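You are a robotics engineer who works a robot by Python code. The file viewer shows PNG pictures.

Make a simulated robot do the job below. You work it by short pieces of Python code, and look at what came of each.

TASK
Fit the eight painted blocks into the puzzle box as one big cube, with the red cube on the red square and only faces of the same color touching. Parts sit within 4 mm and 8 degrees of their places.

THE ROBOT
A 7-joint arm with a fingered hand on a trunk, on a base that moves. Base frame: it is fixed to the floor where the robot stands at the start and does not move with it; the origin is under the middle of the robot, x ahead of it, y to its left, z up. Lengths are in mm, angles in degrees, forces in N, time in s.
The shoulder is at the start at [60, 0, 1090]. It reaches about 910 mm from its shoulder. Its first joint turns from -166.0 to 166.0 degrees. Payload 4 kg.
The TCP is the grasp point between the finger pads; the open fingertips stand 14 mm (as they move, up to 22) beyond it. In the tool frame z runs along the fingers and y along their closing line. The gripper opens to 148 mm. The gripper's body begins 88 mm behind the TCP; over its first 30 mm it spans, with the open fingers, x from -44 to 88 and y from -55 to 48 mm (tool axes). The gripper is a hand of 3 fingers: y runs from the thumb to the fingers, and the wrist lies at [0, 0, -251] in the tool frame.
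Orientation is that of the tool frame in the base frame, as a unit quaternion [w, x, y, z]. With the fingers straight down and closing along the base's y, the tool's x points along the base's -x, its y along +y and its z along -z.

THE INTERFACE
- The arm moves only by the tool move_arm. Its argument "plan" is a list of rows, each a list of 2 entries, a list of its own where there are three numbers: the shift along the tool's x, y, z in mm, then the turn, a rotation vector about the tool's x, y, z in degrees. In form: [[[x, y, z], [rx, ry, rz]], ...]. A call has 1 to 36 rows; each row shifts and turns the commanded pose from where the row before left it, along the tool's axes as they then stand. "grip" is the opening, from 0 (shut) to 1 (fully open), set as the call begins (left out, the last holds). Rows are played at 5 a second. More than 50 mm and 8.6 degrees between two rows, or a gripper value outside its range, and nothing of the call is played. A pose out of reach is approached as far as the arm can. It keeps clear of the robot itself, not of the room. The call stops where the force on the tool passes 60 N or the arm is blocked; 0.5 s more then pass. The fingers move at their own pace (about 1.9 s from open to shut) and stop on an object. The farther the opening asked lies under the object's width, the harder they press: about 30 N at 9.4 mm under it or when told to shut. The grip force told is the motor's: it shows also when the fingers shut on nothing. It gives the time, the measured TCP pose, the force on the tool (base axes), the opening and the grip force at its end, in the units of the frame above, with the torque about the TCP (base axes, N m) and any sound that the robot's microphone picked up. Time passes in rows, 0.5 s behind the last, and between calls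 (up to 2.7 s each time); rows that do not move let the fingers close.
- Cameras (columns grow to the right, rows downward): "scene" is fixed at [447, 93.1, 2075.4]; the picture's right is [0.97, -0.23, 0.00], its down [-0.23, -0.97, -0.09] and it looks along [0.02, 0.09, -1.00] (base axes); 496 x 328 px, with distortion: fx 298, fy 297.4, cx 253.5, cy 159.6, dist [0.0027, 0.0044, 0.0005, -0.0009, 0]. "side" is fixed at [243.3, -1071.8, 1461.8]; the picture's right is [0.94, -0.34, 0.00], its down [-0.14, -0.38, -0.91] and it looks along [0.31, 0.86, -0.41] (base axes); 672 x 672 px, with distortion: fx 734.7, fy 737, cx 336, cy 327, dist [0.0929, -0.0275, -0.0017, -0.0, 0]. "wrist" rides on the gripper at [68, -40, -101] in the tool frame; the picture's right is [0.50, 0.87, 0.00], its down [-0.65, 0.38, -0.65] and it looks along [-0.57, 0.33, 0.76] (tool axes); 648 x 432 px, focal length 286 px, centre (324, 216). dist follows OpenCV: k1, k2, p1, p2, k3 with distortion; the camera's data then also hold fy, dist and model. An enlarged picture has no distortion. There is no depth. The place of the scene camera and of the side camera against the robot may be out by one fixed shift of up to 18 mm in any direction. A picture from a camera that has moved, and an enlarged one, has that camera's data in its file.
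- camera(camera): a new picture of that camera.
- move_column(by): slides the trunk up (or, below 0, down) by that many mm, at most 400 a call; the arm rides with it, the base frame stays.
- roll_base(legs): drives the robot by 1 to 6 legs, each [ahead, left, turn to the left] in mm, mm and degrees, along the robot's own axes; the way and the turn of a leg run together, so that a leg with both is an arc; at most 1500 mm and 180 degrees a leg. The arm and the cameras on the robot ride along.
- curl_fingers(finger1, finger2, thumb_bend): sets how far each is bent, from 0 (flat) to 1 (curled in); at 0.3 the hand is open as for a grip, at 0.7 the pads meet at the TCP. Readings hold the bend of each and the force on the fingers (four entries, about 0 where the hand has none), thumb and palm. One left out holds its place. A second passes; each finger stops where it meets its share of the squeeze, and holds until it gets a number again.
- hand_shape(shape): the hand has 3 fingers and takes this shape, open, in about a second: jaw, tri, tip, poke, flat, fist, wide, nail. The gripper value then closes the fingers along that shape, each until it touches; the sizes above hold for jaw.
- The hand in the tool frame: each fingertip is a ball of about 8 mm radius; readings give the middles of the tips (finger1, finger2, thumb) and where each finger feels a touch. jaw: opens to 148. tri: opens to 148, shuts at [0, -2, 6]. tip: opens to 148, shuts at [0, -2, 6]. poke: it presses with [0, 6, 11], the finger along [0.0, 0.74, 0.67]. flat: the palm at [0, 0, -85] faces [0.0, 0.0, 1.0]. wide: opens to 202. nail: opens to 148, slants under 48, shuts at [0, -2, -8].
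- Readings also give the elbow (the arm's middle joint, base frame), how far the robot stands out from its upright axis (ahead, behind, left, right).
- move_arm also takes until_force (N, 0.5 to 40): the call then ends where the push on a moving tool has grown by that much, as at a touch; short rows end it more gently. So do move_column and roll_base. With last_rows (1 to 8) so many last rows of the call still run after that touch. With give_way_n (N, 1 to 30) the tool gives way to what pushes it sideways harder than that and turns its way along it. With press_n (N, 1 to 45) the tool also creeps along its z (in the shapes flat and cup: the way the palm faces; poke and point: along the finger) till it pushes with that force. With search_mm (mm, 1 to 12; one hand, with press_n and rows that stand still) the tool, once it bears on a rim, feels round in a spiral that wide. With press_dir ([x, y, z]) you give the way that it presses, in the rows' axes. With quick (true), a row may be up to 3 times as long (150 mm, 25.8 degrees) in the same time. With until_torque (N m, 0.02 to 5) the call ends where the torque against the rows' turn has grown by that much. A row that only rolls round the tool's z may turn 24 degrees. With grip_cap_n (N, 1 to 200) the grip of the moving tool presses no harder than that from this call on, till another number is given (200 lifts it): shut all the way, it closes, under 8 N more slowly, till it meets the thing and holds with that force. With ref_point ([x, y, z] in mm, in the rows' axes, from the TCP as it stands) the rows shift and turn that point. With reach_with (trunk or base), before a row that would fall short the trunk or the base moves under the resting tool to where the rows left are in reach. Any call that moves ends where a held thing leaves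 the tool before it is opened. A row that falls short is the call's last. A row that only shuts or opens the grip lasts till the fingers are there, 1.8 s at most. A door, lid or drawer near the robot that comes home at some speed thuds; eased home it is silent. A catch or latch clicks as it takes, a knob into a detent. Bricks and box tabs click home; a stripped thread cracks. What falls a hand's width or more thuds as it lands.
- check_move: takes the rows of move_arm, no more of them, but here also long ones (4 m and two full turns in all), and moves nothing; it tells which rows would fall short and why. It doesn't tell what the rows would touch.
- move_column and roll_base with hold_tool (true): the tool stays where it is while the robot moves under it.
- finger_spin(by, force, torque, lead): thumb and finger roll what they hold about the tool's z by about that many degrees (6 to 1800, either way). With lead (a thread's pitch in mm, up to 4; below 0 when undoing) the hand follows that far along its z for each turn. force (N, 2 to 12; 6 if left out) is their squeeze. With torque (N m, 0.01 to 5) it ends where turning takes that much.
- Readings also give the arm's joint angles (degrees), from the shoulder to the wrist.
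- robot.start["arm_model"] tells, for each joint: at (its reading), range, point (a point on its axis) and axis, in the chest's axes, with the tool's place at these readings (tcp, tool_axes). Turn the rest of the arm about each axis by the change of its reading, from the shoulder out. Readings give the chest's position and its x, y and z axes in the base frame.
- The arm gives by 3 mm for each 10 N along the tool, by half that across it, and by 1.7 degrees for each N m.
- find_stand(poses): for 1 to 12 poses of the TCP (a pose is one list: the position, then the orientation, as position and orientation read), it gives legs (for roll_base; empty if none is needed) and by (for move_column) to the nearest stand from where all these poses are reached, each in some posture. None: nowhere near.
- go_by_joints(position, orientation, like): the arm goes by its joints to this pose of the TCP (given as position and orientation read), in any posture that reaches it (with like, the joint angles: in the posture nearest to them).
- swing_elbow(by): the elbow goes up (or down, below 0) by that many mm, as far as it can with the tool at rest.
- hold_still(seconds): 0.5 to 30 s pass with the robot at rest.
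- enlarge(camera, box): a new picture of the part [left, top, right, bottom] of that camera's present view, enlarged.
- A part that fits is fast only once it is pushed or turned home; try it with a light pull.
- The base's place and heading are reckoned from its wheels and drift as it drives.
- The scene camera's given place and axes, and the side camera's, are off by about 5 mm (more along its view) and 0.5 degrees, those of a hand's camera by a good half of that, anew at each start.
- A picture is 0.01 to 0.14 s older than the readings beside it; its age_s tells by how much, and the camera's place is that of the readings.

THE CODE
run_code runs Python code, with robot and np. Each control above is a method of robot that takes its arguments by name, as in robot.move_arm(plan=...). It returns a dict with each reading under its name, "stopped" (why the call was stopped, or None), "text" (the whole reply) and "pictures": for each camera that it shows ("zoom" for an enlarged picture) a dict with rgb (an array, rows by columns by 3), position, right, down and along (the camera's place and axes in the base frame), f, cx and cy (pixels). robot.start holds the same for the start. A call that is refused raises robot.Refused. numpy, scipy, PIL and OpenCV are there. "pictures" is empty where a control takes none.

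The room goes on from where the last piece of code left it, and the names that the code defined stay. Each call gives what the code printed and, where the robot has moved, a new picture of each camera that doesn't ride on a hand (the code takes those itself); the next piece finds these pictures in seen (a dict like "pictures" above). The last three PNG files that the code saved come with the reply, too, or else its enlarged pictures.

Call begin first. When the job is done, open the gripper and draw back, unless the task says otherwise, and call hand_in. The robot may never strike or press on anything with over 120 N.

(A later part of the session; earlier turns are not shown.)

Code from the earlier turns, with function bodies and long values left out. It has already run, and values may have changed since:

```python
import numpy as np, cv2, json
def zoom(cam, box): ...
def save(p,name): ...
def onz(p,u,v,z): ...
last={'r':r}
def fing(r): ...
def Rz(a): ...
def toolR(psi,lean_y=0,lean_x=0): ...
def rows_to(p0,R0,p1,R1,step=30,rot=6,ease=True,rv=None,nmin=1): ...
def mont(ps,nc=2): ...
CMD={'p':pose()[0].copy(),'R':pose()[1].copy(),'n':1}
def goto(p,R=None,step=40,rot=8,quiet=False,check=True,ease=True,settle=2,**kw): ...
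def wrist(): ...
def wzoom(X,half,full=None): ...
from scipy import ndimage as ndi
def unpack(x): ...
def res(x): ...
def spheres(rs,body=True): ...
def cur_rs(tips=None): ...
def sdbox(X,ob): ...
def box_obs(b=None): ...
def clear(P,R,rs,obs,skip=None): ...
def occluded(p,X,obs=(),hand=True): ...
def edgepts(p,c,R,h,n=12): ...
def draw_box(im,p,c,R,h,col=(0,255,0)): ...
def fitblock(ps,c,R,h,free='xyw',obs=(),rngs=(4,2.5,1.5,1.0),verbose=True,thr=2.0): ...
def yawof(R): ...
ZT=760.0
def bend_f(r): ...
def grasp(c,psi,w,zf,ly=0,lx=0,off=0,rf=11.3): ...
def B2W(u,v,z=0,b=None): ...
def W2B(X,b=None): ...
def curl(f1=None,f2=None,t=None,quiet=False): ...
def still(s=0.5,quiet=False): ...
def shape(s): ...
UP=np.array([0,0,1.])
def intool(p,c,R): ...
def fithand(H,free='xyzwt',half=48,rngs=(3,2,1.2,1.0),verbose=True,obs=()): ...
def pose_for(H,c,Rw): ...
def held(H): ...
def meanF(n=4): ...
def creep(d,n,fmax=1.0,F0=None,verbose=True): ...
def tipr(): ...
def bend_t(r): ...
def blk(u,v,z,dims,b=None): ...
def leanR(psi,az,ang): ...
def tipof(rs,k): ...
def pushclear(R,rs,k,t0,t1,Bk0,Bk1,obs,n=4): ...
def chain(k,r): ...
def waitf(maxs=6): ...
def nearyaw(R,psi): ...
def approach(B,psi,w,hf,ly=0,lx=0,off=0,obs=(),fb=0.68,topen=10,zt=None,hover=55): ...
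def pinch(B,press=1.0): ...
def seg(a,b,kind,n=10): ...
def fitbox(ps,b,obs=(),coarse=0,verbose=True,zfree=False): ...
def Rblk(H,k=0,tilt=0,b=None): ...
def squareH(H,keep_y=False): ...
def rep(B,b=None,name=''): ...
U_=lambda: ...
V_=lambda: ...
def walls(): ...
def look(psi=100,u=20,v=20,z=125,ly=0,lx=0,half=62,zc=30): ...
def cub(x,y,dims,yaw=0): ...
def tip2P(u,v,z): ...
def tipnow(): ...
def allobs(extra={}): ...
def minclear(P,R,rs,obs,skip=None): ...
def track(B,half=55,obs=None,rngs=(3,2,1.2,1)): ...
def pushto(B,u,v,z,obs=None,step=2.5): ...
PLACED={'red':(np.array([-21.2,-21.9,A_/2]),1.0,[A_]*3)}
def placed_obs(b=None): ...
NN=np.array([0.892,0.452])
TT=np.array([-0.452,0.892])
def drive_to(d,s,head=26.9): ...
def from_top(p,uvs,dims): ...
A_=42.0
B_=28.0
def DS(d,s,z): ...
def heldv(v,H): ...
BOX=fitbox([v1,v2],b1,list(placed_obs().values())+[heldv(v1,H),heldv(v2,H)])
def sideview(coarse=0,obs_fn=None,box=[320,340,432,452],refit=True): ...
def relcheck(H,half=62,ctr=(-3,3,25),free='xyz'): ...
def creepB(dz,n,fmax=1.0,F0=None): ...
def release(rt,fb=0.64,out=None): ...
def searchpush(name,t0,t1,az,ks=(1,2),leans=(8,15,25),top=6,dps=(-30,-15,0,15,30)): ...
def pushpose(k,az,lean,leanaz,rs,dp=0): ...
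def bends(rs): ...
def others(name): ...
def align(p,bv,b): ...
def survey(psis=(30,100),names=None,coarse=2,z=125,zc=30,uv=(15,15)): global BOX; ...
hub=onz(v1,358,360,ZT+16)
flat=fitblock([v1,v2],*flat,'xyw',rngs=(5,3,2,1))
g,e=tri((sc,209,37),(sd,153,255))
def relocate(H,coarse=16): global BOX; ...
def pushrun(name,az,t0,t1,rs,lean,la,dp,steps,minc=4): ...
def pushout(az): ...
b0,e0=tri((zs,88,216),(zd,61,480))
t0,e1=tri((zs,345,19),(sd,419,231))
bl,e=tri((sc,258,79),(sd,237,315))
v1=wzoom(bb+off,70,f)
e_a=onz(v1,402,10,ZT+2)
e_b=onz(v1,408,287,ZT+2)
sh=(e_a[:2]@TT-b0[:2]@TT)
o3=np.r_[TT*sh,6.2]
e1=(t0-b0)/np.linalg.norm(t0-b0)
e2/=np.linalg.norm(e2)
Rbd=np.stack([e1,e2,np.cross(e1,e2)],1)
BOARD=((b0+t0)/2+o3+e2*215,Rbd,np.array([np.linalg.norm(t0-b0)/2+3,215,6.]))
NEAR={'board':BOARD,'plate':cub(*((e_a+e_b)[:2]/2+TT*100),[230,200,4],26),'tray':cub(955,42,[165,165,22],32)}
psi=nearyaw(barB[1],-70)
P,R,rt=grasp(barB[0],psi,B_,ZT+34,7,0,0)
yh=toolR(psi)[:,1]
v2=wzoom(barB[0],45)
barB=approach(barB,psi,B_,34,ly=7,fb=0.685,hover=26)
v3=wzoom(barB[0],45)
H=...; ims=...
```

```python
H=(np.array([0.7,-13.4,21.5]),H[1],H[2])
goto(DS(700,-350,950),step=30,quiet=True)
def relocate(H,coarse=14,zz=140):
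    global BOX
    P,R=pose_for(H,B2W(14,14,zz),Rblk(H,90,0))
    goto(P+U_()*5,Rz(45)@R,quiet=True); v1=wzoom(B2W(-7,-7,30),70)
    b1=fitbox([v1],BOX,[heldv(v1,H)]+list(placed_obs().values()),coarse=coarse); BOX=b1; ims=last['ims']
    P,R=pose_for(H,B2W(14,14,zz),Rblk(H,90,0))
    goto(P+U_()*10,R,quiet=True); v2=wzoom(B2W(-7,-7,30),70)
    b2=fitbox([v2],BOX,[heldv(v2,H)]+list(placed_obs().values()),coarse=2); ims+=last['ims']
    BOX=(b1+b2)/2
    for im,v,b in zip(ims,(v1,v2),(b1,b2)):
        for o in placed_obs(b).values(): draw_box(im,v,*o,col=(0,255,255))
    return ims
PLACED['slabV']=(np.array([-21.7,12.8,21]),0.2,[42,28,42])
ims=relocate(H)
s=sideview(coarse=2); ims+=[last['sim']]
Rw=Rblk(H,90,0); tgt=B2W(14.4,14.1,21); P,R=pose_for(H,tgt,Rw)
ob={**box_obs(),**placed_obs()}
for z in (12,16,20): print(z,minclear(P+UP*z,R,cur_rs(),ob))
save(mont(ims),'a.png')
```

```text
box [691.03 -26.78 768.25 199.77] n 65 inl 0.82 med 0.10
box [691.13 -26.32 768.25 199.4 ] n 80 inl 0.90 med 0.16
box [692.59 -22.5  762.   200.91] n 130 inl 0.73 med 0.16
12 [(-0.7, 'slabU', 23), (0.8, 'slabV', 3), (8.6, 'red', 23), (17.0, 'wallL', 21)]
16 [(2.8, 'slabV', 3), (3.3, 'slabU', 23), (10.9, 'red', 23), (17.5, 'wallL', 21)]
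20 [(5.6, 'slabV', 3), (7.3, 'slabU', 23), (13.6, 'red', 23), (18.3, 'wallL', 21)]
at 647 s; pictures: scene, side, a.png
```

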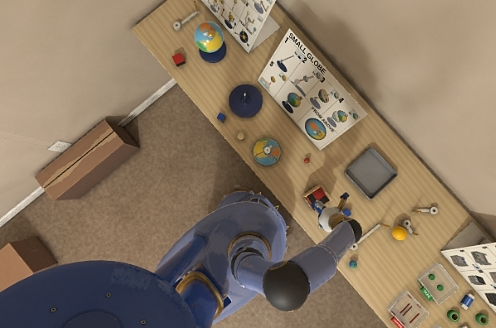

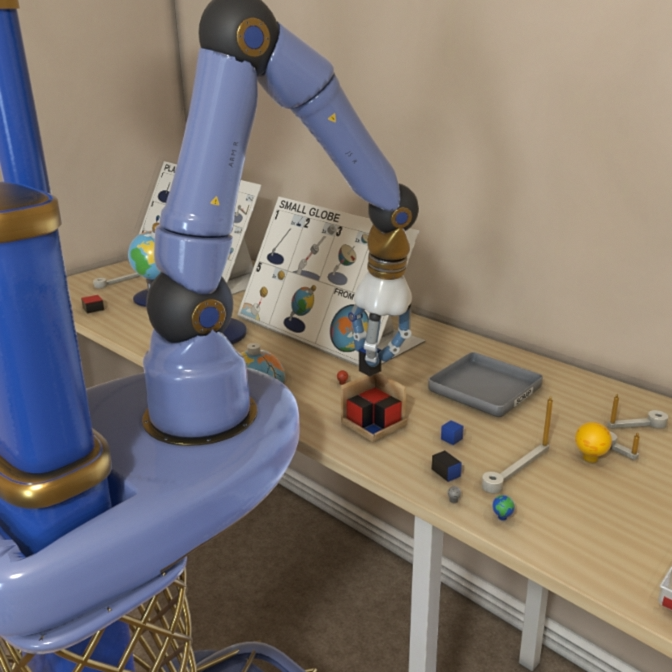

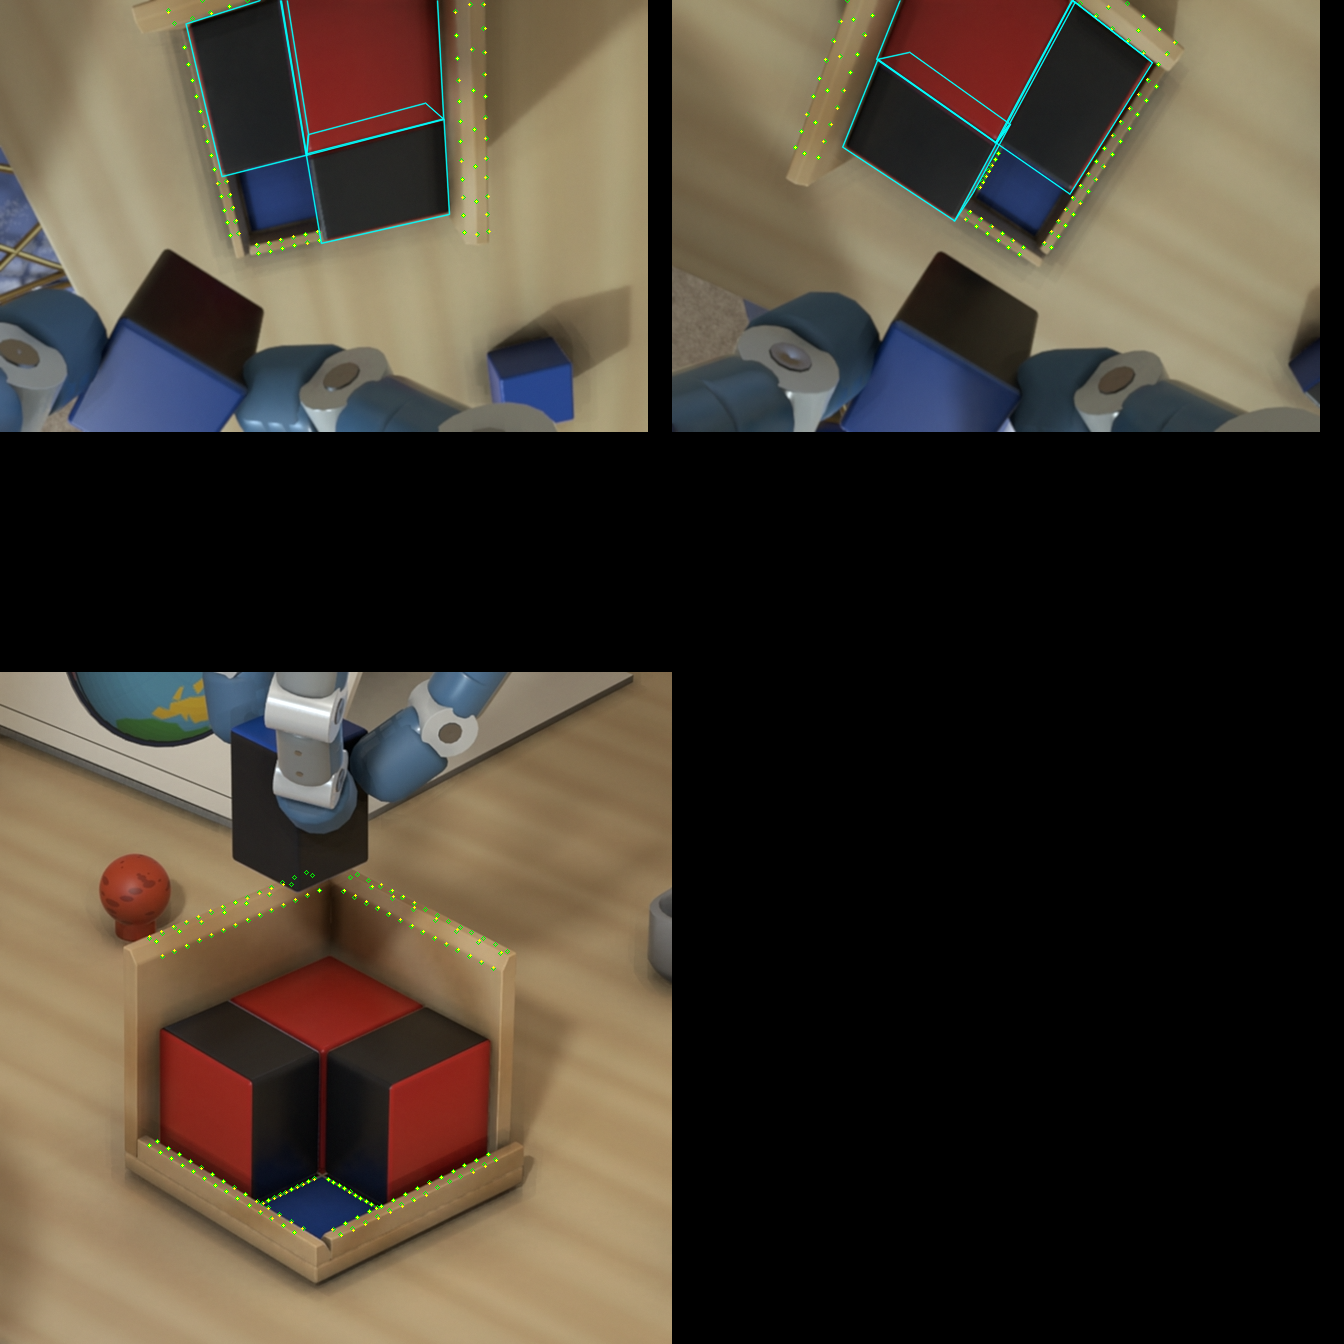

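```python
def relcheck(H,half=62,ctr=(-3,3,25)):
    v=wzoom(B2W(*ctr),half); Hh=heldv(v,H)
    b1=fitbox([v],BOX,list(placed_obs().values())+[Hh],coarse=0); i1=last['ims'][0]
    draw_box(i1,v,*Hh)
    for o in placed_obs(b1).values(): draw_box(i1,v,*o,col=(0,255,255))
    rep(held(H),name='cmd '); rep(Hh,b1,name='wrist H')
    s=sideview(refit=False); Bs=fitblock([s],*held(H),'xyw',obs=walls()+list(placed_obs().values()),verbose=False,thr=1.0); rep(Bs,name='side')
    last['v']=v; last['s']=s
    return [i1,last['ims'][0]]
goto(P+UP*60+U_()*4+V_()*4,R,quiet=True)
goto(P+UP*20+U_()*2.5+V_()*2.5,R,step=8); fing(last['r'])
ims=relcheck(H,ctr=(0,3,40))
save(mont(ims),'a.png')
```

```text
t 650.3 pos [684.0, -64.2, 829.4] psi -69.8 tilt 7.7 F [-0.33, 0.43, -0.06] stop None j [16.0, 27.3, -1.2, 133.8, 22.8, 21.5, 56.2]
   dev [-1.49 -0.84  0.68] [-0.12 -0.   -0.12]
   fingers gap 26.9 gf 4.8 bend [0.68, 0.68, 0.58] ff [1.9, 2.6, 0.0, 0.1, 4.4, 0.0] tips [[9.7, 5.5, 5.2], [-10.9, 4.2, 6.8], [0.3, -35.2, 8.4]] {'touch': [[9.7, -1.1, 6.3], [-11.0, -1.2, 7.3], [0.0, -29.6, 7.8]]}
box [691.16 -26.21 768.25 199.51] n 50 inl 0.92 med 0.14
cmd  in box: c [17.03 16.63 41.05] turn [ 0.01 -0.   -0.01] u [ 3.03 31.04] v [ 2.62 30.63] z [20.05 62.05]
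wrist H in box: c [17.7  17.06 41.68] turn [ 0.07 -0.01  0.07] u [ 3.68 31.72] v [ 3.02 31.1 ] z [20.66 62.7 ]
side in box: c [19.78 17.72 41.05] turn [ 0.01 -0.    0.91] u [ 5.55 34.  ] v [ 3.49 31.94] z [20.05 62.05]
at 650 s; pictures: scene, side, a.png
```

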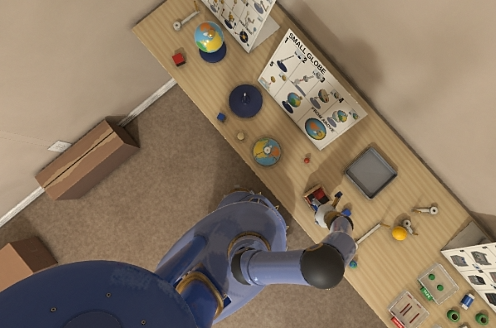

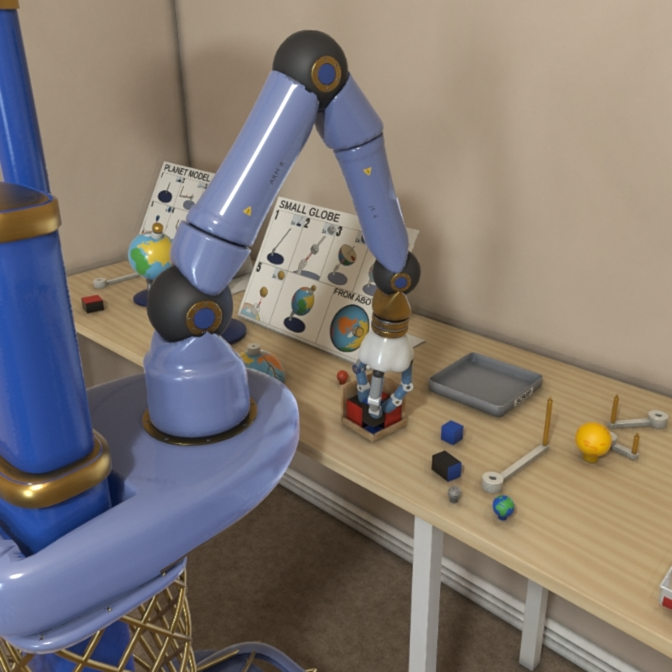

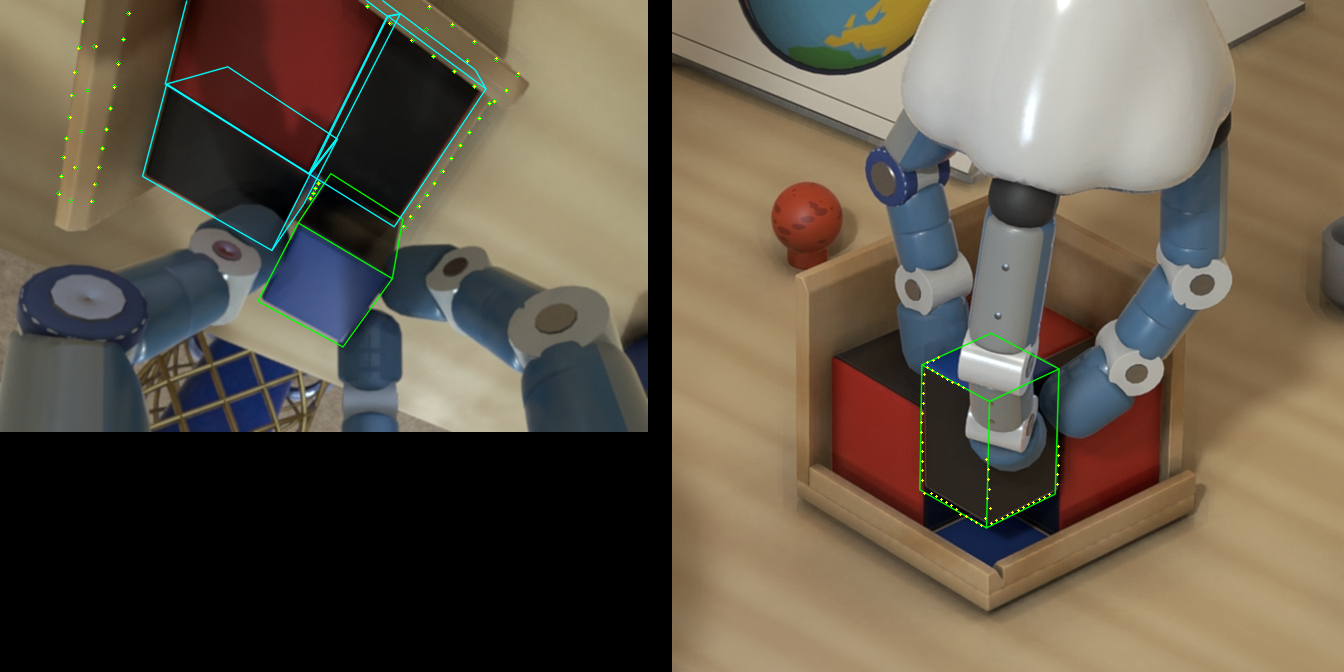

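```python
F0=meanF(10)
goto(CMD['p']-U_()*3.7-V_()*2.9,step=1.5,quiet=True,learn=False); print((meanF(8)-F0)@Rz(BOX[3]))
hit=creepB(2,2,0.7,F0)
if not hit: hit=creepB(1,5,0.7,F0)
ims=relcheck(H,ctr=(0,3,40)); fing(last['r'])
save(mont(ims+[last['v'],zoom('side',[345,390,405,450])]),'a.png')
```

```text
[-0.41 -0.16 -0.21]
   bottom 18.0 dF(u,v,z) [-0.21  0.05 -0.11] [1.8, 2.6] 4.4
   bottom 16.0 dF(u,v,z) [-0.45  0.16 -0.04] [1.9, 2.5] 4.4
   bottom 15.0 dF(u,v,z) [-0.22  0.18  0.39] [1.9, 2.5] 4.5
   bottom 14.0 dF(u,v,z) [-0.19 -0.1  -0.04] [1.9, 2.5] 4.3
   bottom 13.0 dF(u,v,z) [-0.33 -0.17 -0.28] [2.0, 2.6] 4.6
   bottom 12.0 dF(u,v,z) [-0.06 -0.08  0.74] [1.9, 2.5] 5.0
box [691.64 -27.15 768.25 199.59] n 49 inl 0.88 med 0.27
cmd  in box: c [13.33 13.73 33.05] turn [ 0.01 -0.   -0.01] u [-0.67 27.34] v [-0.28 27.73] z [12.05 54.05]
wrist H in box: c [13.74 13.41 33.32] turn [ 0.12 -0.03 -0.06] u [-0.28 27.77] v [-0.65 27.47] z [12.29 54.36]
side in box: c [15.15 13.97 33.05] turn [ 0.01 -0.    1.18] u [ 0.86 29.44] v [-0.31 28.26] z [12.05 54.05]
   fingers gap 26.9 gf 4.7 bend [0.68, 0.68, 0.58] ff [1.9, 2.5, 0.0, 0.1, 5.0, 0.1] tips [[9.7, 5.5, 5.2], [-10.9, 4.2, 6.8], [0.3, -35.2, 8.4]] {'touch': [[10.7, -0.7, 5.6], [-10.6, -1.3, 6.3], [-1.6, -30.1, 9.2]]}
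at 665 s; pictures: scene, side, a.png
```

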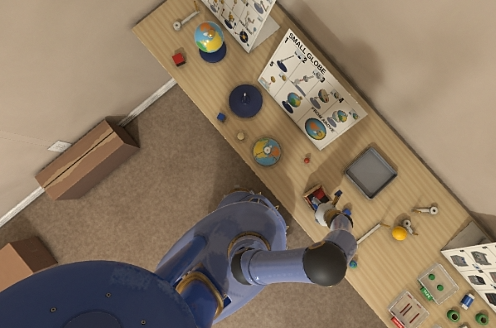

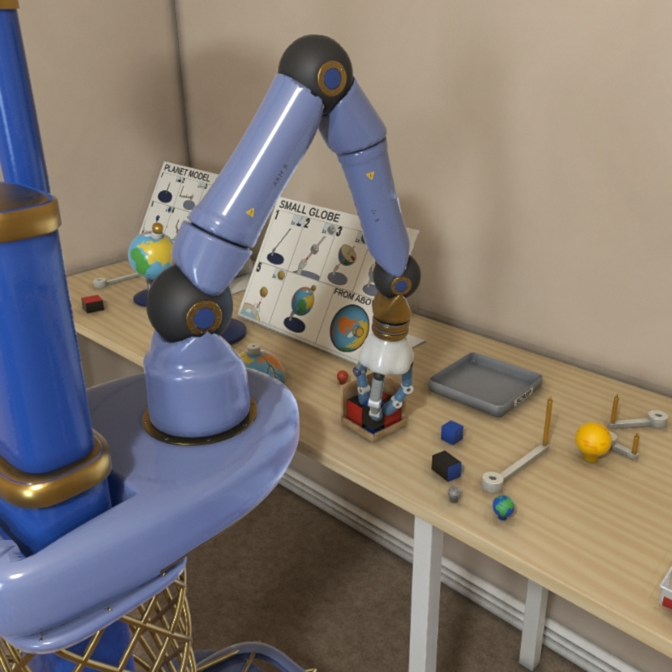

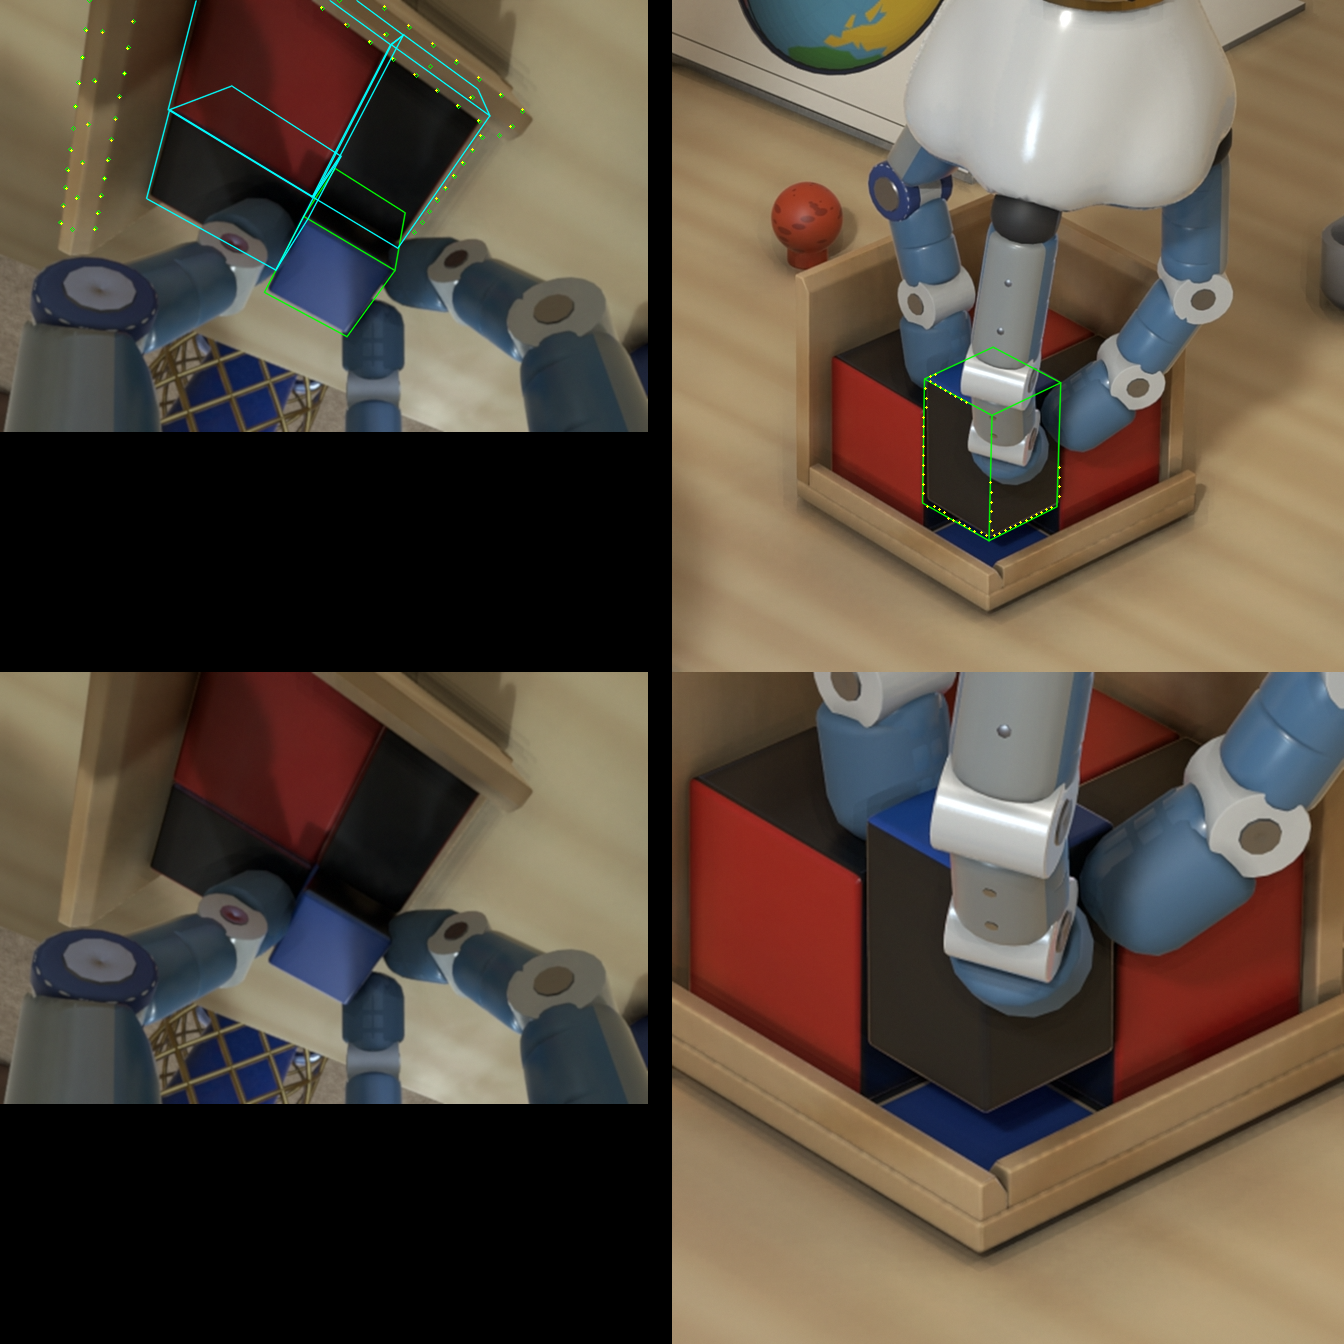

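```python
goto(CMD['p']+UP*0.5,quiet=True,learn=False)
r=curl(0.65,0.65,bend_t(41)); print(r['text'][-300:]); r=still(1)
sa=zoom('side',[345,390,405,450])
p0=CMD['p'].copy()
goto(p0+UP*15,step=4,quiet=True); goto(p0+UP*75+U_()*5+V_()*5,step=20,quiet=True); shape('jaw')
PLACED['barUp']=(np.array([14,13.7,21]),0,[28,28,42])
ims=survey((50,110),coarse=2); save(mont(ims+[sa,zoom('side',[320,340,432,452])]),'a.png')
```

```text
fingers gap 38.1 gf 0.1 bend [0.65, 0.65, 0.52] ff [0.1, 0.0, 0.0, 0.0, 0.0, 0.0] tips [[15.7, 8.2, 6.1], [-14.5, 8.5, 5.0], [-0.6, -43.6, 6.9]] {}
3.4, 20.5, 56.2]
elbow: [564.0, -107.2, 1368.8]
trunk travel left (down, up): [-525.0, 65.0]
robot x, y, heading: [320.8, -164.5, 25.3]
stands out: [476.0, 333.0, 342.0, 319.0]
chest position: [317.8, -165.3, 1089.1]
chest axes: [[0.9064, 0.4225, -0.0001], [-0.4225, 0.9064, 0.0], [0.0, 0.0001, 1.0]]
t 667.3 pos [688.4, -60.2, 820.1] psi -69.8 tilt 7.7 F [0.16, 0.15, -0.12] stop None j [15.8, 29.0, -0.7, 133.1, 23.4, 20.5, 56.2]
   fingers gap 37.0 gf 0.0 bend [0.65, 0.65, 0.52] ff [0.0, 0.0, 0.0, 0.1, 0.1, 0.0] tips [[15.7, 8.2, 6.1], [-15.4, 9.2, 5.4], [0.2, -41.0, 6.0]] {}
box [691.39 -26.5  768.25 199.59] n 93 inl 0.91 med 0.19
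box [690.44 -26.67 768.25 199.33] n 114 inl 0.89 med 0.17
red in box: c [-21.56 -22.23  21.  ] turn [0.   0.   0.41] u [-42.71  -0.41] v [-43.38  -1.08] z [ 0. 42.]
slabV in box: c [-21.93  12.66  21.  ] turn [0.   0.   0.16] u [-42.97  -0.89] v [-1.4  26.72] z [ 0. 42.]
slabU in box: c [ 13.34 -21.96  21.  ] turn [ 0.    0.   -0.23] u [-0.74 27.43] v [-43.02  -0.91] z [ 0. 42.]
barUp in box: c [14.1  14.26 21.  ] turn [0.   0.   0.28] u [ 0.03 28.16] v [ 0.19 28.33] z [ 0. 42.]
at 680 s; pictures: scene, side, a.png
```

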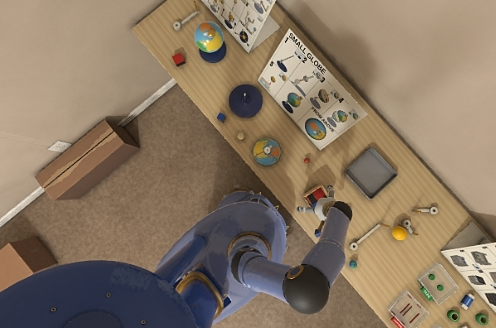

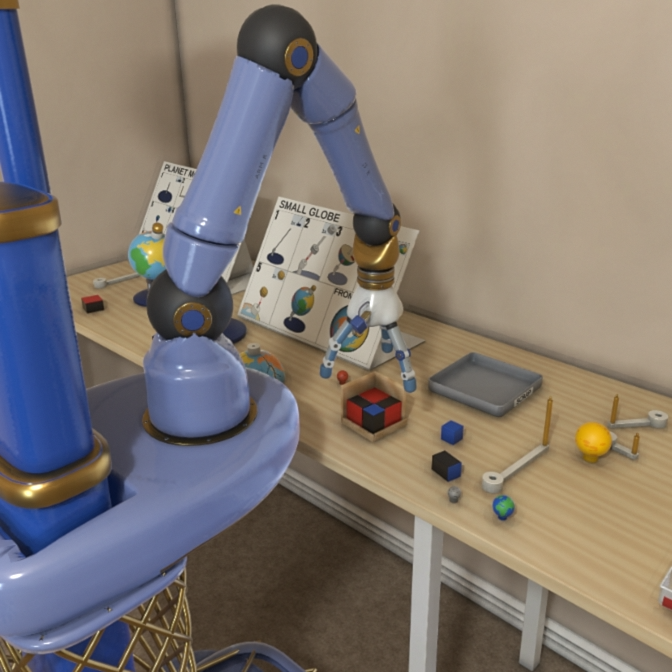

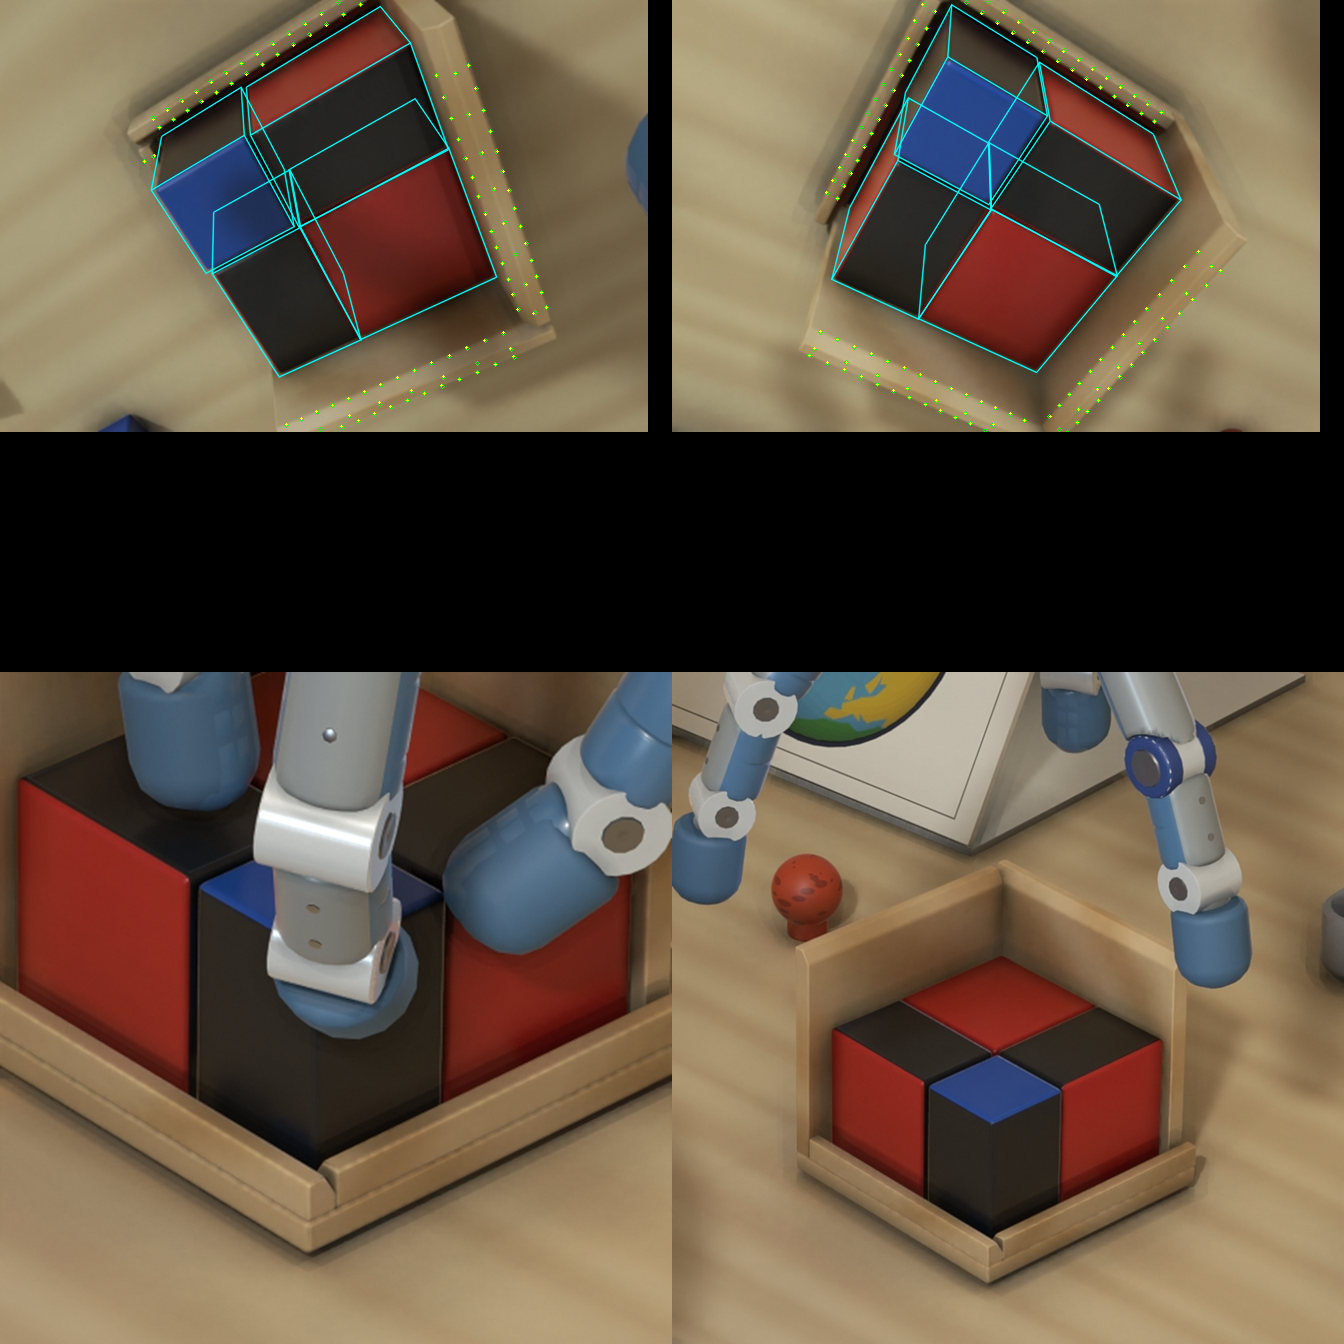

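```python
goto(DS(600,-300,1050),toolR(70),quiet=True)
drive_to(195,180)
goto(DS(530,450,1000),toolR(95),quiet=True)
goto(DS(540,520,900),toolR(100),quiet=True)
v1=wzoom(flat[0],60)
im=draw_box(v1['rgb'].copy(),v1,*flat); 
def redtop(p,dims,col='red'):
    im=p['rgb'].astype(float); R_,G_,B_c=im[...,0],im[...,1],im[...,2]
    m=((R_>2*G_)&(R_>2*B_c)&(R_>60)) if col=='red' else ((B_c>1.6*R_)&(B_c>1.3*G_)&(B_c>60))
    l,n=ndi.label(ndi.binary_opening(m,iterations=2)); s=ndi.sum(m,l,range(1,n+1)); vv,uu=np.nonzero(l==np.argmax(s)+1)
    hull=cv2.convexHull(np.c_[uu,vv].astype(np.float32))[:,0]+0.5
    X=np.array([onz(p,*a,ZT+dims[2])[:2] for a in hull],np.float32); (x,y),(w,h),a=cv2.minAreaRect(X); print('top',x,y,w,h,a)
    return cub(x,y,dims,a)
flat=redtop(v1,[42,42,28]); flat=fitblock([v1],*flat,'xyw')
NEAR={'hub':cub(hub[0],hub[1],[34,34,20]),'globe':(g+[-5,3,6],np.eye(3),np.array([60,60,85.])),'gbase':cub(415,722,[130,130,14])}
psi=nearyaw(flat[1],100); P,R,rt=grasp(flat[0],psi,A_,ZT+15.5,6)
print(psi,[minclear(P+toolR(psi)[:,1]*4+UP*z,R,[11.3,11.3,rt+10],NEAR) for z in (0,55)])
save(mont([im,last['ims'][0],wrist()]),'a.png')
```

```text
drove None [94.6, 244.6, 26.8] d,s 194.94240000000002 175.424
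top 270.1091613769531 723.226806640625 41.29220199584961 41.16106414794922 11.078411102294922
fit c [270.4  723.32 774.  ] yaw 11.4 tilt 0.0 dims [42. 42. 28.] n 105 inl 0.77 med 0.14
101.43112394794717 [[(5.5, 'table', -1), (31.9, 'globe', 40), (57.2, 'gbase', 11), (75.5, 'hub', 10)], [(31.9, 'globe', 40), (60.5, 'table', -1), (85.1, 'gbase', 13), (100.9, 'hub', 11)]]
at 693 s; pictures: scene, side, a.png
```

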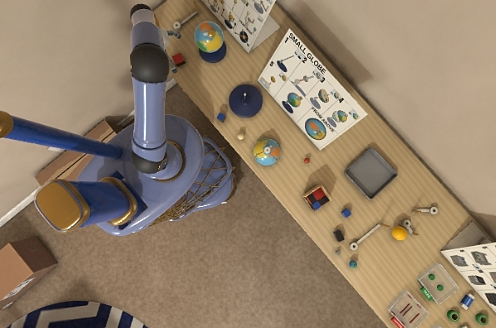

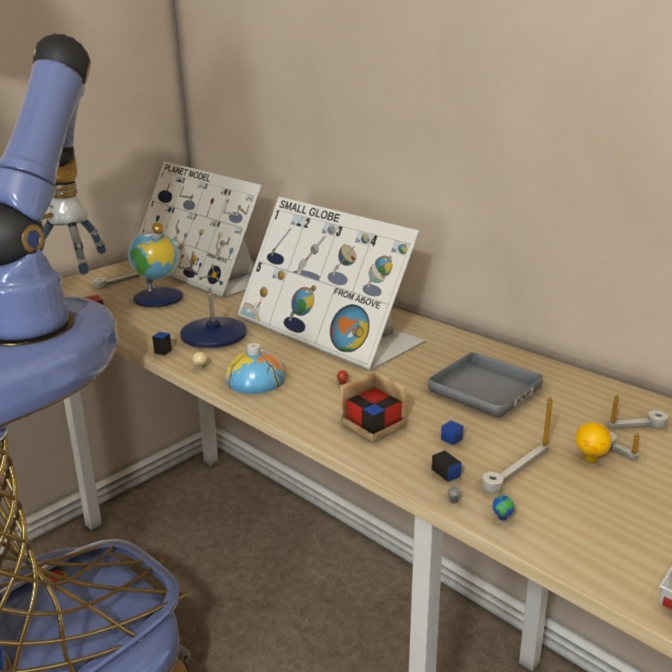

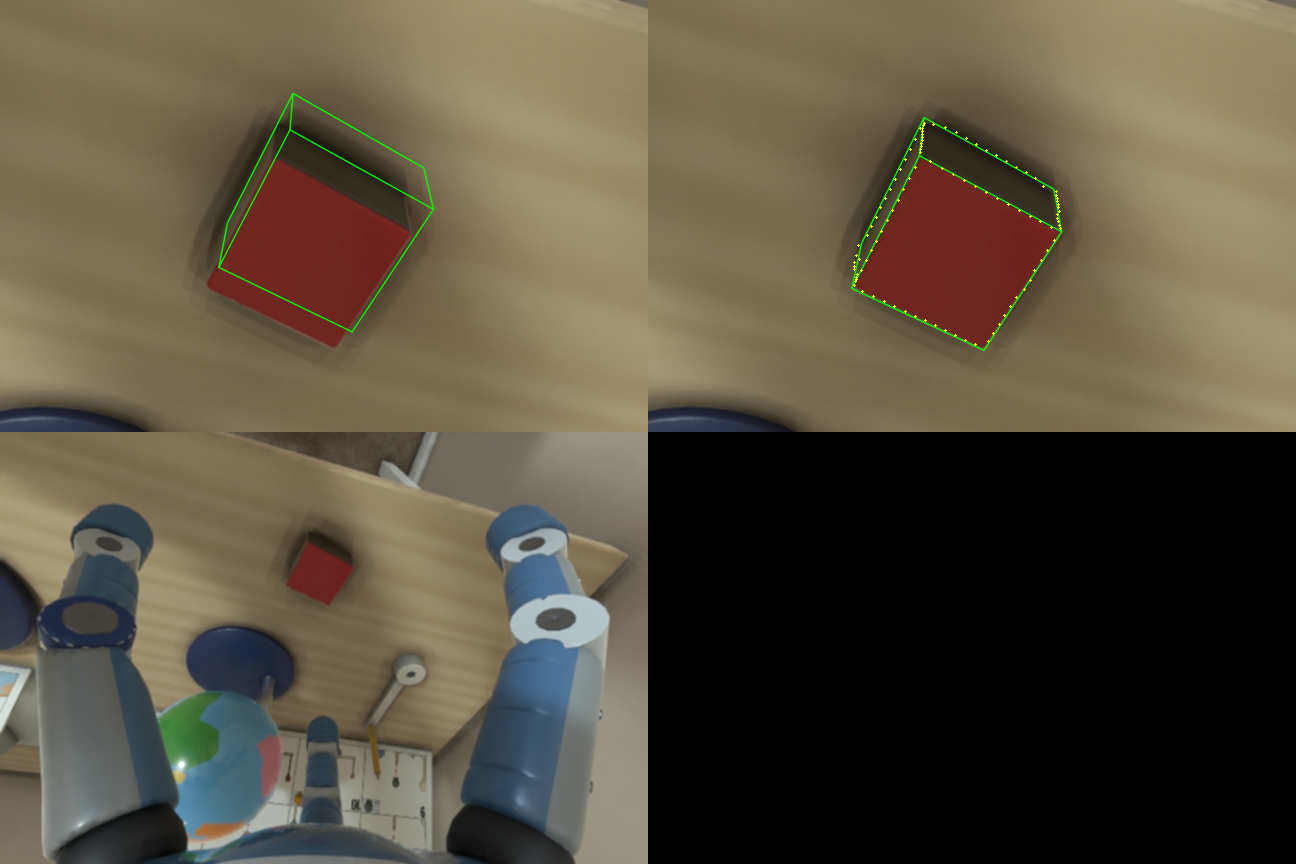

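```python
flat=approach(flat,psi,A_,16,ly=6); ims=last['ims']
H=pinch(flat,1.0); ims+=last['ims']
if min(last['r']['finger forces'][:2])>1:
    goto(CMD['p']+UP*15,step=5,quiet=True); goto(CMD['p']+UP*80-np.r_[NN,0]*30,step=20); fing(last['r'])
    H=fithand(H,rngs=(4,3,2,1.2,1)); ims+=last['ims']
    goto(DS(500,470,1000),step=30,quiet=True)
    goto(DS(580,250,1050),toolR(20,6),step=30,quiet=True)
    goto(DS(600,190,1050),toolR(-30,6),step=30,quiet=True)
    drive_to(100,-300); fing(last['r'])
    H=fithand(H)
    ims+=relocate(H,coarse=18,zz=145)
save(mont(ims),'a.png')
```

```text
fit c [270.68 722.89 774.  ] yaw 11.1 tilt 0.0 dims [42. 42. 28.] n 84 inl 0.69 med 0.22
t 701.9 pos [263.7, 750.3, 783.5] psi 101.4 tilt 6.0 F [0.4, -0.01, 0.05] stop None j [-30.4, 57.1, 29.9, 89.7, -37.0, 49.5, 1.9]
   dev [-1.59 -0.07  0.94] [0.01 0.02 0.28]
   fingers gap 55.3 gf 0.0 bend [0.68, 0.68, 0.42] ff [0.0, 0.0, 0.0, 0.0, 0.0, 0.0] tips [[10.0, 5.5, 6.8], [-10.0, 5.9, 5.3], [0.0, -62.8, 6.7]] {}
fit c [269.81 723.09 774.  ] yaw 11.1 tilt 0.0 dims [42. 42. 28.] n 82 inl 0.83 med 0.13
t 706.7 pos [265.4, 744.8, 783.1] psi 101.4 tilt 6.0 F [-0.05, 0.34, 0.38] stop None j [-30.0, 56.6, 29.8, 90.9, -37.1, 48.8, 2.0]
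   fingers gap 39.7 gf 6.7 bend [0.68, 0.68, 0.5] ff [3.8, 3.4, 0.0, 0.1, 7.1, 0.0] tips [[10.2, 7.2, 6.3], [-9.8, 7.7, 5.6], [0.4, -47.2, 6.8]] {'touch': [[9.6, 1.2, 6.7], [-10.1, 0.5, 6.6], [0.3, -41.6, 5.5]]}
fit c [268.63 723.96 775.72] yaw 11.0 tilt 1.3 dims [42. 42. 28.] n 68 inl 0.96 med 0.07
   in tool [  1.41 -20.18   9.08] d [ 1.45  1.23 -1.83] drot [-0.53  1.18  0.09]
t 710.1 pos [237.8, 731.0, 878.6] psi 101.4 tilt 6.0 F [0.49, -0.2, -0.16] stop None j [-27.5, 44.3, 36.3, 96.4, -32.2, 56.2, 2.7]
   dev [-1.36 -0.8   0.94] [0.01 0.02 0.26]
   fingers gap 39.7 gf 7.3 bend [0.68, 0.68, 0.5] ff [3.7, 3.3, 0.0, 0.0, 7.0, 0.0] tips [[10.2, 7.2, 6.3], [-9.8, 7.7, 5.6], [0.4, -47.2, 6.8]] {'touch': [[9.1, 0.8, 7.5], [-9.7, 0.8, 5.9], [0.0, -41.5, 5.9]]}
fit c [242.6  710.48 870.51] yaw 10.6 tilt 1.6 dims [42. 42. 28.] n 69 inl 0.97 med 0.03
   in tool [  0.09 -20.36   9.91] d [-1.31 -0.17  0.84] drot [ 1.61 -2.4   0.72]
drove None [218.4, -224.1, 26.7] d,s 93.51960000000001 -298.61400000000003
   fingers gap 39.6 gf 6.8 bend [0.68, 0.68, 0.5] ff [3.7, 3.2, 0.0, 0.0, 6.9, 0.0] tips [[10.2, 7.2, 6.3], [-9.8, 7.7, 5.6], [0.4, -47.2, 6.8]] {'touch': [[9.7, 1.1, 7.8], [-9.9, 1.7, 6.9], [-0.8, -42.4, 5.2]]}
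fit c [ 556.32  -18.82 1042.05] yaw -121.0 tilt 1.7 dims [42. 42. 28.] n 68 inl 1.00 med 0.04
   in tool [ -0.12 -20.4   10.19] d [-0.21 -0.04  0.28] drot [-0.06 -0.05 -0.14]
!! large deviation [ 4.54 -0.54 -2.84] [ 0.14  0.02 -0.05]
box [688.09 -30.51 768.25 199.28] n 63 inl 0.79 med 0.16
box [689.07 -31.17 768.25 198.68] n 57 inl 0.89 med 0.17
at 730 s; pictures: scene, side, a.png
```

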